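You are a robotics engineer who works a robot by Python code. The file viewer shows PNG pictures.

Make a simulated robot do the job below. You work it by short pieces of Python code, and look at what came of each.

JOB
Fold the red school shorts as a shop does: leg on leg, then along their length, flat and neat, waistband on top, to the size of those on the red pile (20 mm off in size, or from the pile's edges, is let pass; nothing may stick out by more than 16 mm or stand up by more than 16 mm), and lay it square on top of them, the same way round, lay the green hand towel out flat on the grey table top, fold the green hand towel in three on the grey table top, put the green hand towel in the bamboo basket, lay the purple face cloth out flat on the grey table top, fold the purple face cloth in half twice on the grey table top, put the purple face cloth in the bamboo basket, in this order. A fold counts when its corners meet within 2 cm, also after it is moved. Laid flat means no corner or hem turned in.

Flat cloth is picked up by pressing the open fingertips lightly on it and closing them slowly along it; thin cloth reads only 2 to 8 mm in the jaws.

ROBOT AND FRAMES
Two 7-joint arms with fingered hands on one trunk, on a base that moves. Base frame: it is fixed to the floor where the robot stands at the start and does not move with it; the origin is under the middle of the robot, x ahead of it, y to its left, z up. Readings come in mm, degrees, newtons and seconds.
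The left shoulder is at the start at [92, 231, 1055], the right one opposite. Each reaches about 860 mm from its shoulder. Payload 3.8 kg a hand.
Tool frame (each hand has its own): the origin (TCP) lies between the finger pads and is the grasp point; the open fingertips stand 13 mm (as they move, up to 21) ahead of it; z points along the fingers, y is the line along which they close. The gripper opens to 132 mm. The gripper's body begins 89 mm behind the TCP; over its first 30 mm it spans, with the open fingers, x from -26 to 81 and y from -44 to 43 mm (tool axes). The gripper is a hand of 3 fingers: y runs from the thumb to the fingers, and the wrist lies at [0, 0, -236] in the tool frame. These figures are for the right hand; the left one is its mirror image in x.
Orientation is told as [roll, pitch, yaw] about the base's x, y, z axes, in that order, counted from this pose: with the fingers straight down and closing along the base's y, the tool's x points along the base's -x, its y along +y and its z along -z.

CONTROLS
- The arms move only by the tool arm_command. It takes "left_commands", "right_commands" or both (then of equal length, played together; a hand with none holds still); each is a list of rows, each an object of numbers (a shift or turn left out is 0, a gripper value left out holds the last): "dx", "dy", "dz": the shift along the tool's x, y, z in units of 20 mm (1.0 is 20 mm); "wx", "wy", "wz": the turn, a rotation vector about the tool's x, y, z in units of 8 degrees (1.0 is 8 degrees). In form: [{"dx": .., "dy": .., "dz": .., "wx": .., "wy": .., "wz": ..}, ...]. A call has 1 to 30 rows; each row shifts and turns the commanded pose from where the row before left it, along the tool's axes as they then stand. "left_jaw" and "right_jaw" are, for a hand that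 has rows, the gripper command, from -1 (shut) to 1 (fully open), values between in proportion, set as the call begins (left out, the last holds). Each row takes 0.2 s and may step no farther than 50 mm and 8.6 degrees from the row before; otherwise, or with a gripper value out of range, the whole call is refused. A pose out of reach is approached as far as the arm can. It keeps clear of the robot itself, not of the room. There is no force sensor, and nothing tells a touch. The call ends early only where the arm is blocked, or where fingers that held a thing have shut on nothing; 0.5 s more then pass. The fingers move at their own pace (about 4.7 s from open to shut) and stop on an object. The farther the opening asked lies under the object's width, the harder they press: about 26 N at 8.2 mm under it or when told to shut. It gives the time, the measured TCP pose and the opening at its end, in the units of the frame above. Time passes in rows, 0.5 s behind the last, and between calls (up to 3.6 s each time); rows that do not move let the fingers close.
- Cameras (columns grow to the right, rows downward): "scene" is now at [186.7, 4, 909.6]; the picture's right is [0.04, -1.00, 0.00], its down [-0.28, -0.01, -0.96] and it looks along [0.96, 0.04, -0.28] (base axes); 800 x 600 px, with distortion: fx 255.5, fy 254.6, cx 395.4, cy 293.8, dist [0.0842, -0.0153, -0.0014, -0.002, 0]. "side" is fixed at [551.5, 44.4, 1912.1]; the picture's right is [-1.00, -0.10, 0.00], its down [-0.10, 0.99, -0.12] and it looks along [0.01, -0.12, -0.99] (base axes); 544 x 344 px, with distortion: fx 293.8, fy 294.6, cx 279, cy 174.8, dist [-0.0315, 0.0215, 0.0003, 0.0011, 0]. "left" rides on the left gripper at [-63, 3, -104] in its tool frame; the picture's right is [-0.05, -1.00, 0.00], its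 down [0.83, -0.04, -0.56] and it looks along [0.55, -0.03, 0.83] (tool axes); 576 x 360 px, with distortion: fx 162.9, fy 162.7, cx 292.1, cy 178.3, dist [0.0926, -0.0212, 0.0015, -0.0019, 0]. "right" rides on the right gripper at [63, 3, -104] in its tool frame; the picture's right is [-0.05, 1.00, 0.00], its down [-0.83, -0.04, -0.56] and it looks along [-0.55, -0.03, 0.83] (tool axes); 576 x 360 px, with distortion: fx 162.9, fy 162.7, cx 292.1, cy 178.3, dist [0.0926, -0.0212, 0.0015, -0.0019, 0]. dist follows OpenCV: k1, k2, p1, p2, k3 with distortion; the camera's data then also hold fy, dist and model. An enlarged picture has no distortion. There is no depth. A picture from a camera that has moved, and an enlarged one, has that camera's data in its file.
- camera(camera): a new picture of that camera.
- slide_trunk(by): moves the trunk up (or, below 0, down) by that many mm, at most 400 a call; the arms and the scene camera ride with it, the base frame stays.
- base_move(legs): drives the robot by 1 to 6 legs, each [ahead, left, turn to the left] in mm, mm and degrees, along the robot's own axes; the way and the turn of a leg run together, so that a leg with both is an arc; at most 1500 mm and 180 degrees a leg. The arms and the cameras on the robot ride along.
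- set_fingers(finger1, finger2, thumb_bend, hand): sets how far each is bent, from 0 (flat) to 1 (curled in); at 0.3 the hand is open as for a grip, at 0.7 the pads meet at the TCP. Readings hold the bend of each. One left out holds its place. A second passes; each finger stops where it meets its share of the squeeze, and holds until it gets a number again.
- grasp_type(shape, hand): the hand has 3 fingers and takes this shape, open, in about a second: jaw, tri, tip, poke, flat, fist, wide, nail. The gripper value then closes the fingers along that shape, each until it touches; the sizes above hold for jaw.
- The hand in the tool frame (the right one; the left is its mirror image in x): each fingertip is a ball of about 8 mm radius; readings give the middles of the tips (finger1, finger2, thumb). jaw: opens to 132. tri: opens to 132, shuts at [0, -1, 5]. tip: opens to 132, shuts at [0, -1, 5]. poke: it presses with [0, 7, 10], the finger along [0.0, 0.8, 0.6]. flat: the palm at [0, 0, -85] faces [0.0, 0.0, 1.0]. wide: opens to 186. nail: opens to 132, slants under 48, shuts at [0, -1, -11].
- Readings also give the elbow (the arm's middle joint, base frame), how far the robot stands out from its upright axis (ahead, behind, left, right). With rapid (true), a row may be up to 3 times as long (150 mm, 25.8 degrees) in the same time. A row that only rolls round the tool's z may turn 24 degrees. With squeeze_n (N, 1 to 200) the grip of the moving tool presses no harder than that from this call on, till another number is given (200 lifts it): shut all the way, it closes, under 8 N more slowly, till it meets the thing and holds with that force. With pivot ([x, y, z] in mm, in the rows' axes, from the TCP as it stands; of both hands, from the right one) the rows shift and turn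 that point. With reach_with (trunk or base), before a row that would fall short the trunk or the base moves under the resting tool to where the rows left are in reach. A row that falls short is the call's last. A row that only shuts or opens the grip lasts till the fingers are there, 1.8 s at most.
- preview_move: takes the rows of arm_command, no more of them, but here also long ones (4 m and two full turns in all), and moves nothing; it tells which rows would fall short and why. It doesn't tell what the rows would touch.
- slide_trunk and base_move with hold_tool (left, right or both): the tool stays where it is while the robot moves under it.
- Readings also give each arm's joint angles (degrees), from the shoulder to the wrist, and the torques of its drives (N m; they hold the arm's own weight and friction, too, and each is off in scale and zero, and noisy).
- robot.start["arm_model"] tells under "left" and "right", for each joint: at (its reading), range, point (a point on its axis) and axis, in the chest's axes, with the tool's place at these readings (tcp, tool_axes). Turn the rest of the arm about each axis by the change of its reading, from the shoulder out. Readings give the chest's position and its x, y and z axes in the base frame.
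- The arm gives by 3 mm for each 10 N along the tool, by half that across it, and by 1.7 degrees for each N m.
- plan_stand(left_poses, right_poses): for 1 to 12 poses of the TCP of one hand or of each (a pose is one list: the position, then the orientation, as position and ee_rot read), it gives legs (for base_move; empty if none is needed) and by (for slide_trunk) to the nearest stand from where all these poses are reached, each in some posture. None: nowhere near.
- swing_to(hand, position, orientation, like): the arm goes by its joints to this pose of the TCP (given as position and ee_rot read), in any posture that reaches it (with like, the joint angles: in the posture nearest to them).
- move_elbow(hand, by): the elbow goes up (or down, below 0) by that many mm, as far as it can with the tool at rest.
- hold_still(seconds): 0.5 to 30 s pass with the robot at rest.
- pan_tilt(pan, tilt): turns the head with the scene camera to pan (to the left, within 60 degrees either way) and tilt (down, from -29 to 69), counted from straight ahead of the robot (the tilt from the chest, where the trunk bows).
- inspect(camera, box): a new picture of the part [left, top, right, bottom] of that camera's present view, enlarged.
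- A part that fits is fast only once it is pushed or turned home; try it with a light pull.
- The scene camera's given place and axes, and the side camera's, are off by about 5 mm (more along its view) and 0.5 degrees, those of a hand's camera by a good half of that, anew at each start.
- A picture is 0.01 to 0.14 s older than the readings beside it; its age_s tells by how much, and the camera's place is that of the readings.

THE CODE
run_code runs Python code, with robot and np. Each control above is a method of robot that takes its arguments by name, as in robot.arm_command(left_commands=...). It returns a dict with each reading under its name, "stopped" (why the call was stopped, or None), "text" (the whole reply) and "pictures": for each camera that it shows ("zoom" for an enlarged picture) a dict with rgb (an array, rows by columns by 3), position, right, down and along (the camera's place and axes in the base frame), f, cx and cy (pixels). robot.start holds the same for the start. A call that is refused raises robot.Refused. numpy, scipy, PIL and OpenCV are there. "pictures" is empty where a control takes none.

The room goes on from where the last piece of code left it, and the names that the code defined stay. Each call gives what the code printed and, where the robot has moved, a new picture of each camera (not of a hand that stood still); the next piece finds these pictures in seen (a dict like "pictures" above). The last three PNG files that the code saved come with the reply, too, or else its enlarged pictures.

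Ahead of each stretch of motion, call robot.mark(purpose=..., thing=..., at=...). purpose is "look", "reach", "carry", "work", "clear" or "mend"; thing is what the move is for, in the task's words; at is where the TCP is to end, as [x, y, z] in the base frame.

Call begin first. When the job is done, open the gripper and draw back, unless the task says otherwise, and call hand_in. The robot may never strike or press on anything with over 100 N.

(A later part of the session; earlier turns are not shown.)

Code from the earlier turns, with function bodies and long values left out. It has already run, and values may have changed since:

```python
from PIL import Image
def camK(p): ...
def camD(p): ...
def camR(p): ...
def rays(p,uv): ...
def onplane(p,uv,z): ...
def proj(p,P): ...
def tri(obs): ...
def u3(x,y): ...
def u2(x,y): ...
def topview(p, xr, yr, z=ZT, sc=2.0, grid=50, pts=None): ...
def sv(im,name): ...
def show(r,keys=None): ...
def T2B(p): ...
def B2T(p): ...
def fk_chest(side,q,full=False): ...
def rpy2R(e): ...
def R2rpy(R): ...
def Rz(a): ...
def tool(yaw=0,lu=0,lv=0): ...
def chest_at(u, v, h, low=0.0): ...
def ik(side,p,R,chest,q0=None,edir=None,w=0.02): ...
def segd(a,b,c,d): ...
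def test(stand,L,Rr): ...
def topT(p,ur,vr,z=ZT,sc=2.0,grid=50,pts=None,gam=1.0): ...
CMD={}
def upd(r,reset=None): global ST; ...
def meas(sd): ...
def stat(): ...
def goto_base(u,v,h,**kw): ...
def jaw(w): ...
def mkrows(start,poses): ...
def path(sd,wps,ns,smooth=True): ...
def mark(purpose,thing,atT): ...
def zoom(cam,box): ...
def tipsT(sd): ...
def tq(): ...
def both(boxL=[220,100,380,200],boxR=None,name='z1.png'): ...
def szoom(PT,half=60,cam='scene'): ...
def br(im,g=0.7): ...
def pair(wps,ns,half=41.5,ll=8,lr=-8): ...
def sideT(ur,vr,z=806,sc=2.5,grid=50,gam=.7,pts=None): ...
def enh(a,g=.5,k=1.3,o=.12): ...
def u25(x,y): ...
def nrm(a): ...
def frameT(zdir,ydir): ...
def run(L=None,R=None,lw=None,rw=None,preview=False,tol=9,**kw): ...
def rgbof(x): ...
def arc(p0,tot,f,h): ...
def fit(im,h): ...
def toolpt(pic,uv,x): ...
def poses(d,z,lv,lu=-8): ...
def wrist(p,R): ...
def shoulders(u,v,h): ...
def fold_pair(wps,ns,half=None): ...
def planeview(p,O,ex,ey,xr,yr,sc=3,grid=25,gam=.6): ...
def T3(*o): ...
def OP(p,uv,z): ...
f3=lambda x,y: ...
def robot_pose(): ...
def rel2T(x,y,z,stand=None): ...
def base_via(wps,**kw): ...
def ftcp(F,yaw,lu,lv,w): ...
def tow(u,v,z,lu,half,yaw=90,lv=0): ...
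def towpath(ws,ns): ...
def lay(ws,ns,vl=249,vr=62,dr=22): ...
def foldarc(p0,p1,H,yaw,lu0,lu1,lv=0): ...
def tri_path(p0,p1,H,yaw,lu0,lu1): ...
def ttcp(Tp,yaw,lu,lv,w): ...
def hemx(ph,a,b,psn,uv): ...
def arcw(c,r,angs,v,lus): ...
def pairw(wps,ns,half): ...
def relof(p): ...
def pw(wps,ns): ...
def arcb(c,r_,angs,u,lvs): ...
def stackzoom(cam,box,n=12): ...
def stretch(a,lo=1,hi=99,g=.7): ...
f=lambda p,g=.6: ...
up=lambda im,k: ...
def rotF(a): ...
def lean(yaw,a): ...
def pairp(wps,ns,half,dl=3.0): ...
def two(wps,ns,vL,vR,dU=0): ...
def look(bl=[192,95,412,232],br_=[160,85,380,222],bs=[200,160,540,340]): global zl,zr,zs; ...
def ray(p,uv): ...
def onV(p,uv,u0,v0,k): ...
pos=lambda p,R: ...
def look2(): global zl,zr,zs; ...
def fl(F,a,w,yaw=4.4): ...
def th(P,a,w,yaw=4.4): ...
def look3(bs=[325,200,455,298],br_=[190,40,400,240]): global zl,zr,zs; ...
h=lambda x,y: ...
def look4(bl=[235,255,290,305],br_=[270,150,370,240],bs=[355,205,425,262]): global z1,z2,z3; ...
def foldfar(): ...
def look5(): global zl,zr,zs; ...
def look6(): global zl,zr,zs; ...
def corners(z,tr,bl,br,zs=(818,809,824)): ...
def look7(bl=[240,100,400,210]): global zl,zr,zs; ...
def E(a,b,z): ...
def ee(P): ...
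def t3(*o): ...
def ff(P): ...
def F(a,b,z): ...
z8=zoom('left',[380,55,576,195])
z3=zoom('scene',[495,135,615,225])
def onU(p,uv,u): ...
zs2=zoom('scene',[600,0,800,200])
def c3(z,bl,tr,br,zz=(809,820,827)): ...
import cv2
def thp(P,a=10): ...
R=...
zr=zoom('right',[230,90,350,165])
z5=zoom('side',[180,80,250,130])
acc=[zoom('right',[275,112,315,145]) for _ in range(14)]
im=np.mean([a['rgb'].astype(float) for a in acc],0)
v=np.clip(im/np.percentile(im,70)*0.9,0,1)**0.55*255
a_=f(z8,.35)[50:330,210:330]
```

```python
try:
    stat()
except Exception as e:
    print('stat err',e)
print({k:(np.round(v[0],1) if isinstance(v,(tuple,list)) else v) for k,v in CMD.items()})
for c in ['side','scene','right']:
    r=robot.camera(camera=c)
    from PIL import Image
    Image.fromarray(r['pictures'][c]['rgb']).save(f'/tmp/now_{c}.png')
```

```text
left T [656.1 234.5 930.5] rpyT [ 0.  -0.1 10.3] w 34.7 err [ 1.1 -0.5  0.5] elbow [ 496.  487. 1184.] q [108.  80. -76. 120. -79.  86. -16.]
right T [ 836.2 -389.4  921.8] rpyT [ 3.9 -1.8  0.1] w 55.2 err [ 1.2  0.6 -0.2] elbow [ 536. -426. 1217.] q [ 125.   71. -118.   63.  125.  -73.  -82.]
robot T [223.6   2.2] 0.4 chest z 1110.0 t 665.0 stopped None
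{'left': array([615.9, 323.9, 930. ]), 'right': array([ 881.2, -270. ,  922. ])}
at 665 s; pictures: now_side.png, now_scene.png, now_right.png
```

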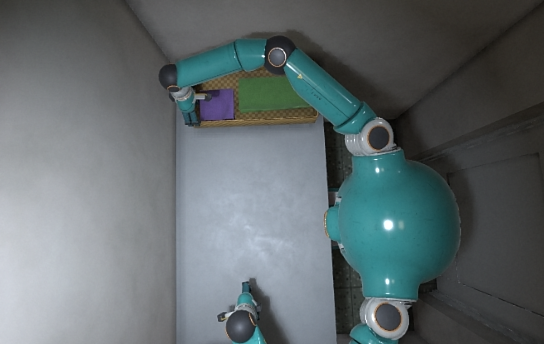

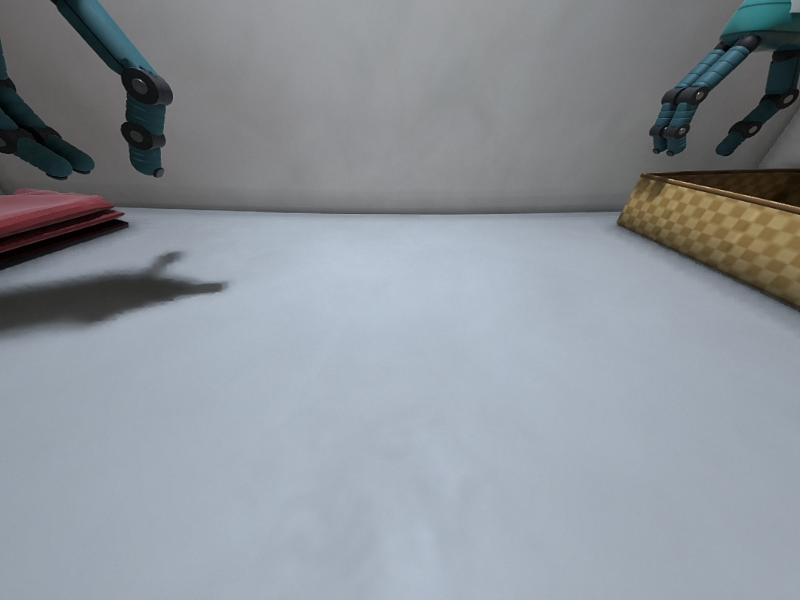

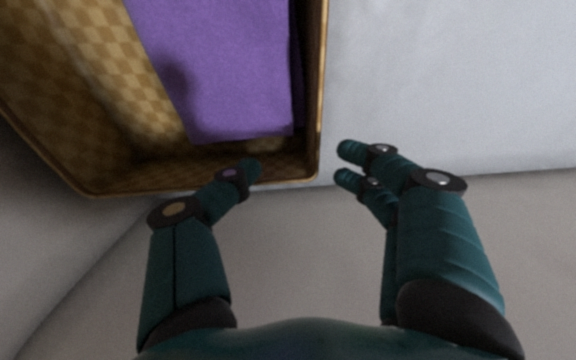

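```python
import cv2
z1=robot.inspect(camera='right',box=[240,80,340,160])['pictures']['zoom']
Image.fromarray(z1['rgb']).save('/tmp/z_corner.png')
z2=robot.inspect(camera='side',box=[180,55,330,140])['pictures']['zoom']
Image.fromarray(z2['rgb']).save('/tmp/z_basket.png')
z3=robot.inspect(camera='scene',box=[0,160,160,280])['pictures']['zoom']
Image.fromarray(z3['rgb']).save('/tmp/z_pile.png')
P=path('right',[(np.array([780.,-330,945]),tool(0,-1,-3)),(np.array([660.,-235,945]),tool(0,0,0))],[3,5])
print(type(P),len(P))
try:
    print(run(R=P,preview=True))
except Exception as e:
    print('err',e)
```

```text
<class 'list'> 8
right_commands 8 rows, max step 33 mm 0.6 deg
every row is in reach
right fingertips at the last pose, as now bent (base frame): [[671.0, -107.0, 940.0], [694.0, -104.0, 940.0], [693.0, -177.0, 941.0]]
{'stopped': None, 'text': 'every row is in reach\nright fingertips at the last pose, as now bent (base frame): [[671.0, -107.0, 940.0], [694.0, -104.0, 940.0], [693.0, -177.0, 941.0]]', 'every row is in reach': '', 'right fingertips at the last pose, as now bent (base frame)': [[671.0, -107.0, 940.0], [694.0, -104.0, 940.0], [693.0, -177.0, 941.0]], 'pictures': {}}
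at 665 s; pictures: scene, side, z_corner.png, z_basket.png, z_pile.png
```

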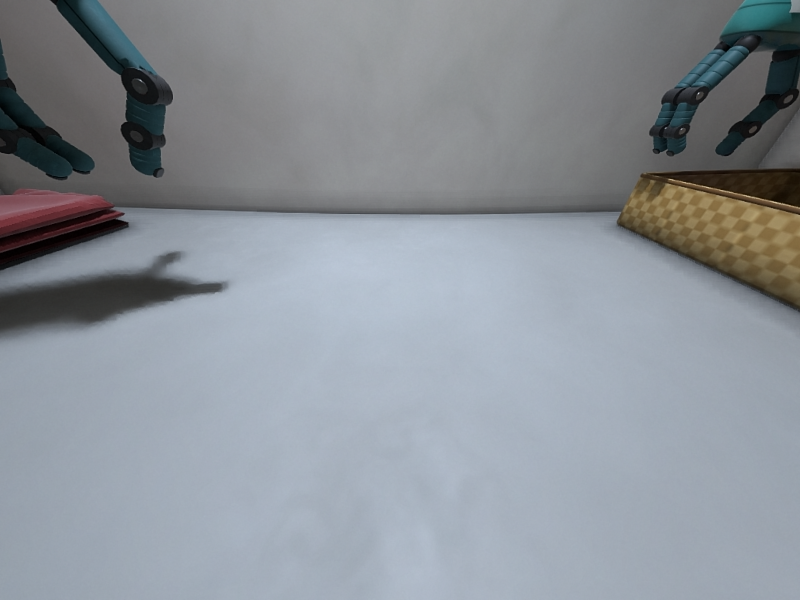

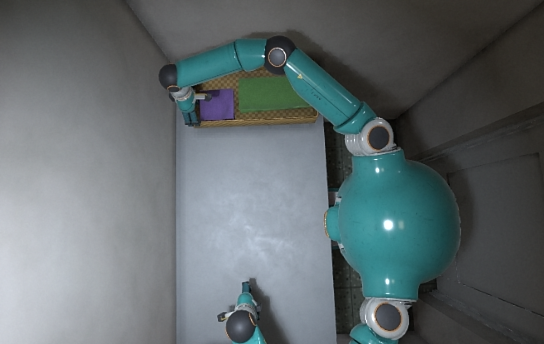

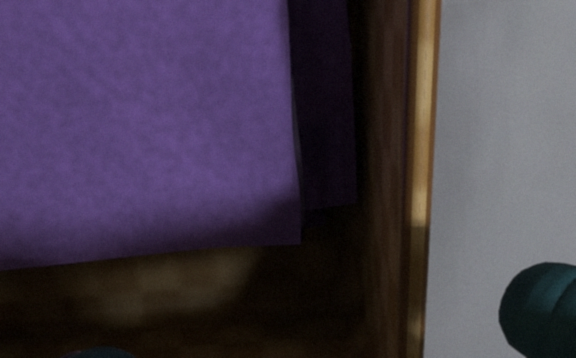

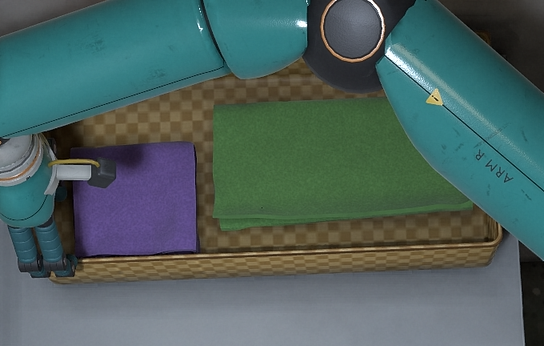

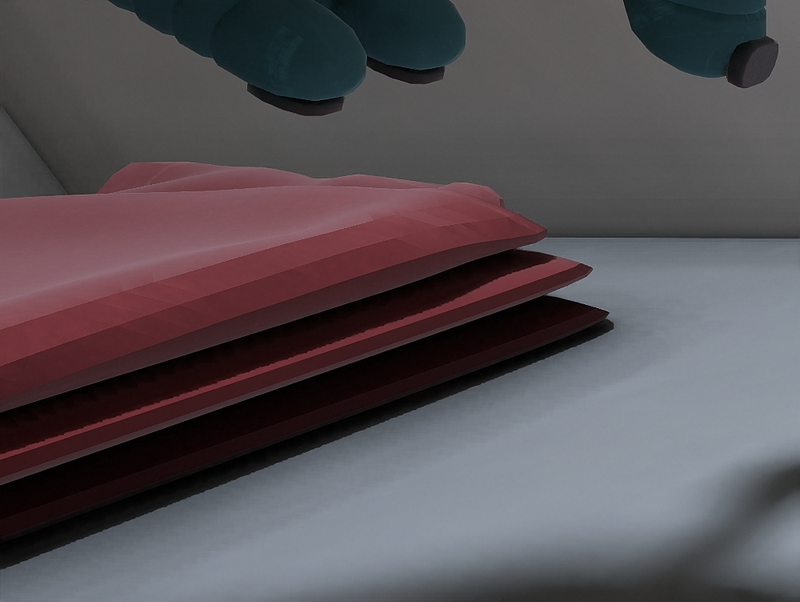

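```python
mark('clear','purple face cloth',[660,-235,945])
r=run(R=P,rw=90)
stat()
```

```text
left T [656.  234.7 930.4] rpyT [ 0.  -0.1 10.3] w 34.7 err [ 1.  -0.3  0.4] elbow [ 496.  487. 1184.] q [108.  80. -76. 120. -79.  86. -16.]
right T [ 660.9 -235.1  944.1] rpyT [ 0.  -0.3 -0. ] w 87.6 err [ 0.9 -0.1 -0.9] elbow [ 477. -453. 1274.] q [ 144.   81. -120.  119.  110.  -70.  -34.]
robot T [223.5   2.2] 0.4 chest z 1110.1 t 667.0 stopped None
at 667 s; pictures: scene, right, side
```

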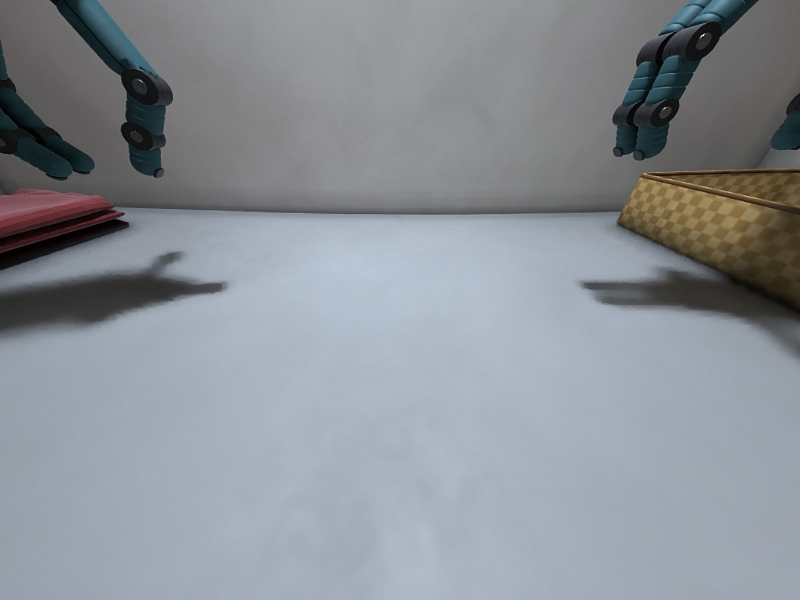

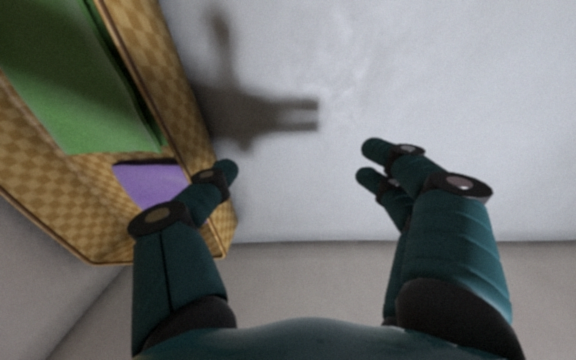

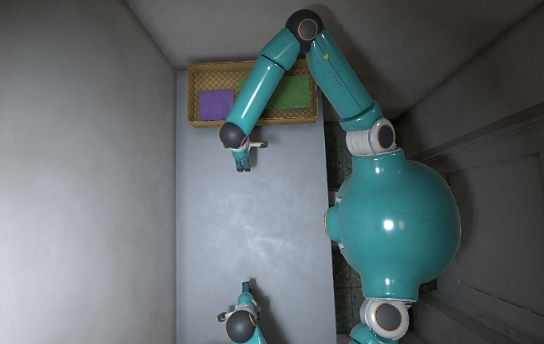

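```python
z2=robot.inspect(camera='side',box=[180,55,330,140])['pictures']['zoom']
Image.fromarray(z2['rgb']).save('/tmp/f_basket.png')
r=robot.camera(camera='left')['pictures']['left']
Image.fromarray(r['rgb']).resize((1152,720),Image.LANCZOS).save('/tmp/f_left.png')
z3=robot.inspect(camera='right',box=[0,0,260,280])['pictures']['zoom']
Image.fromarray(z3['rgb']).save('/tmp/f_right.png')
```

```text
at 667 s; pictures: f_basket.png, f_left.png, f_right.png
```

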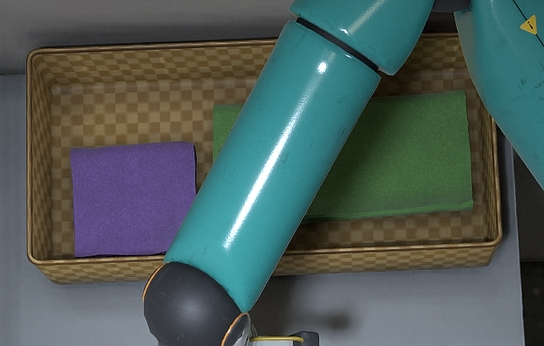

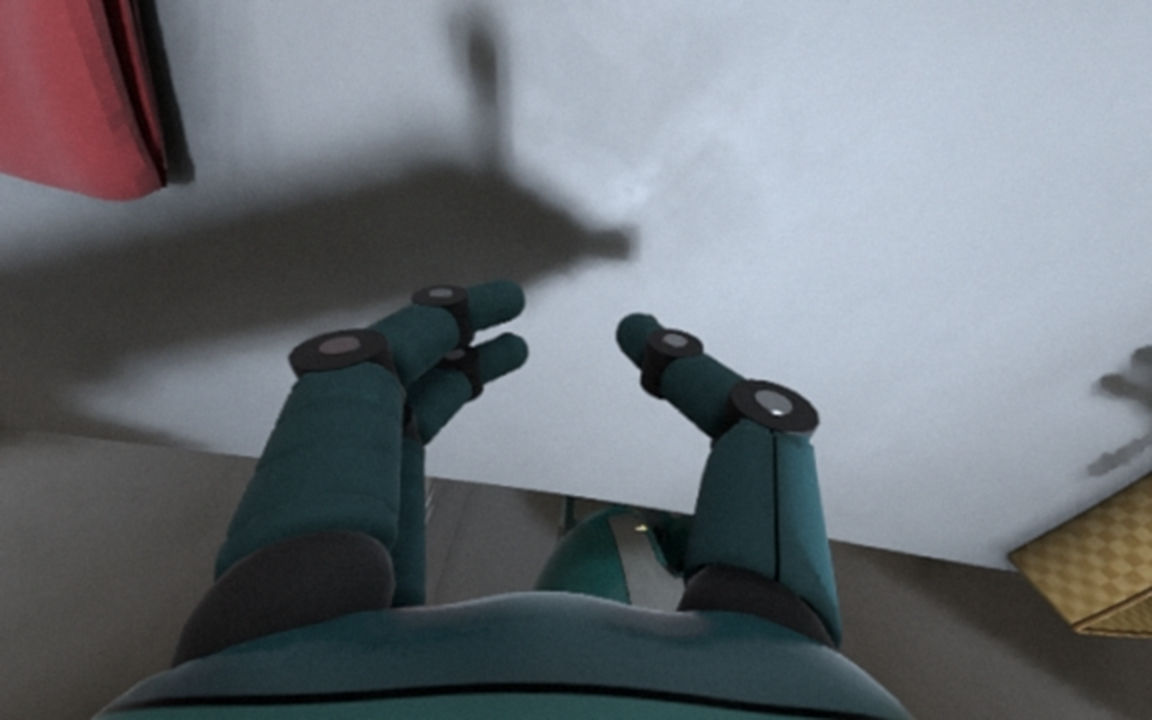

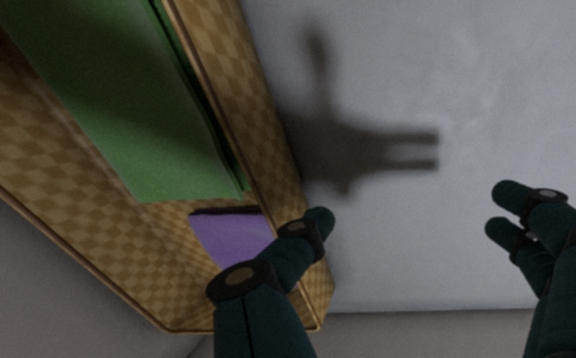

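Request:
hand_in()

```text
Handed in.
```

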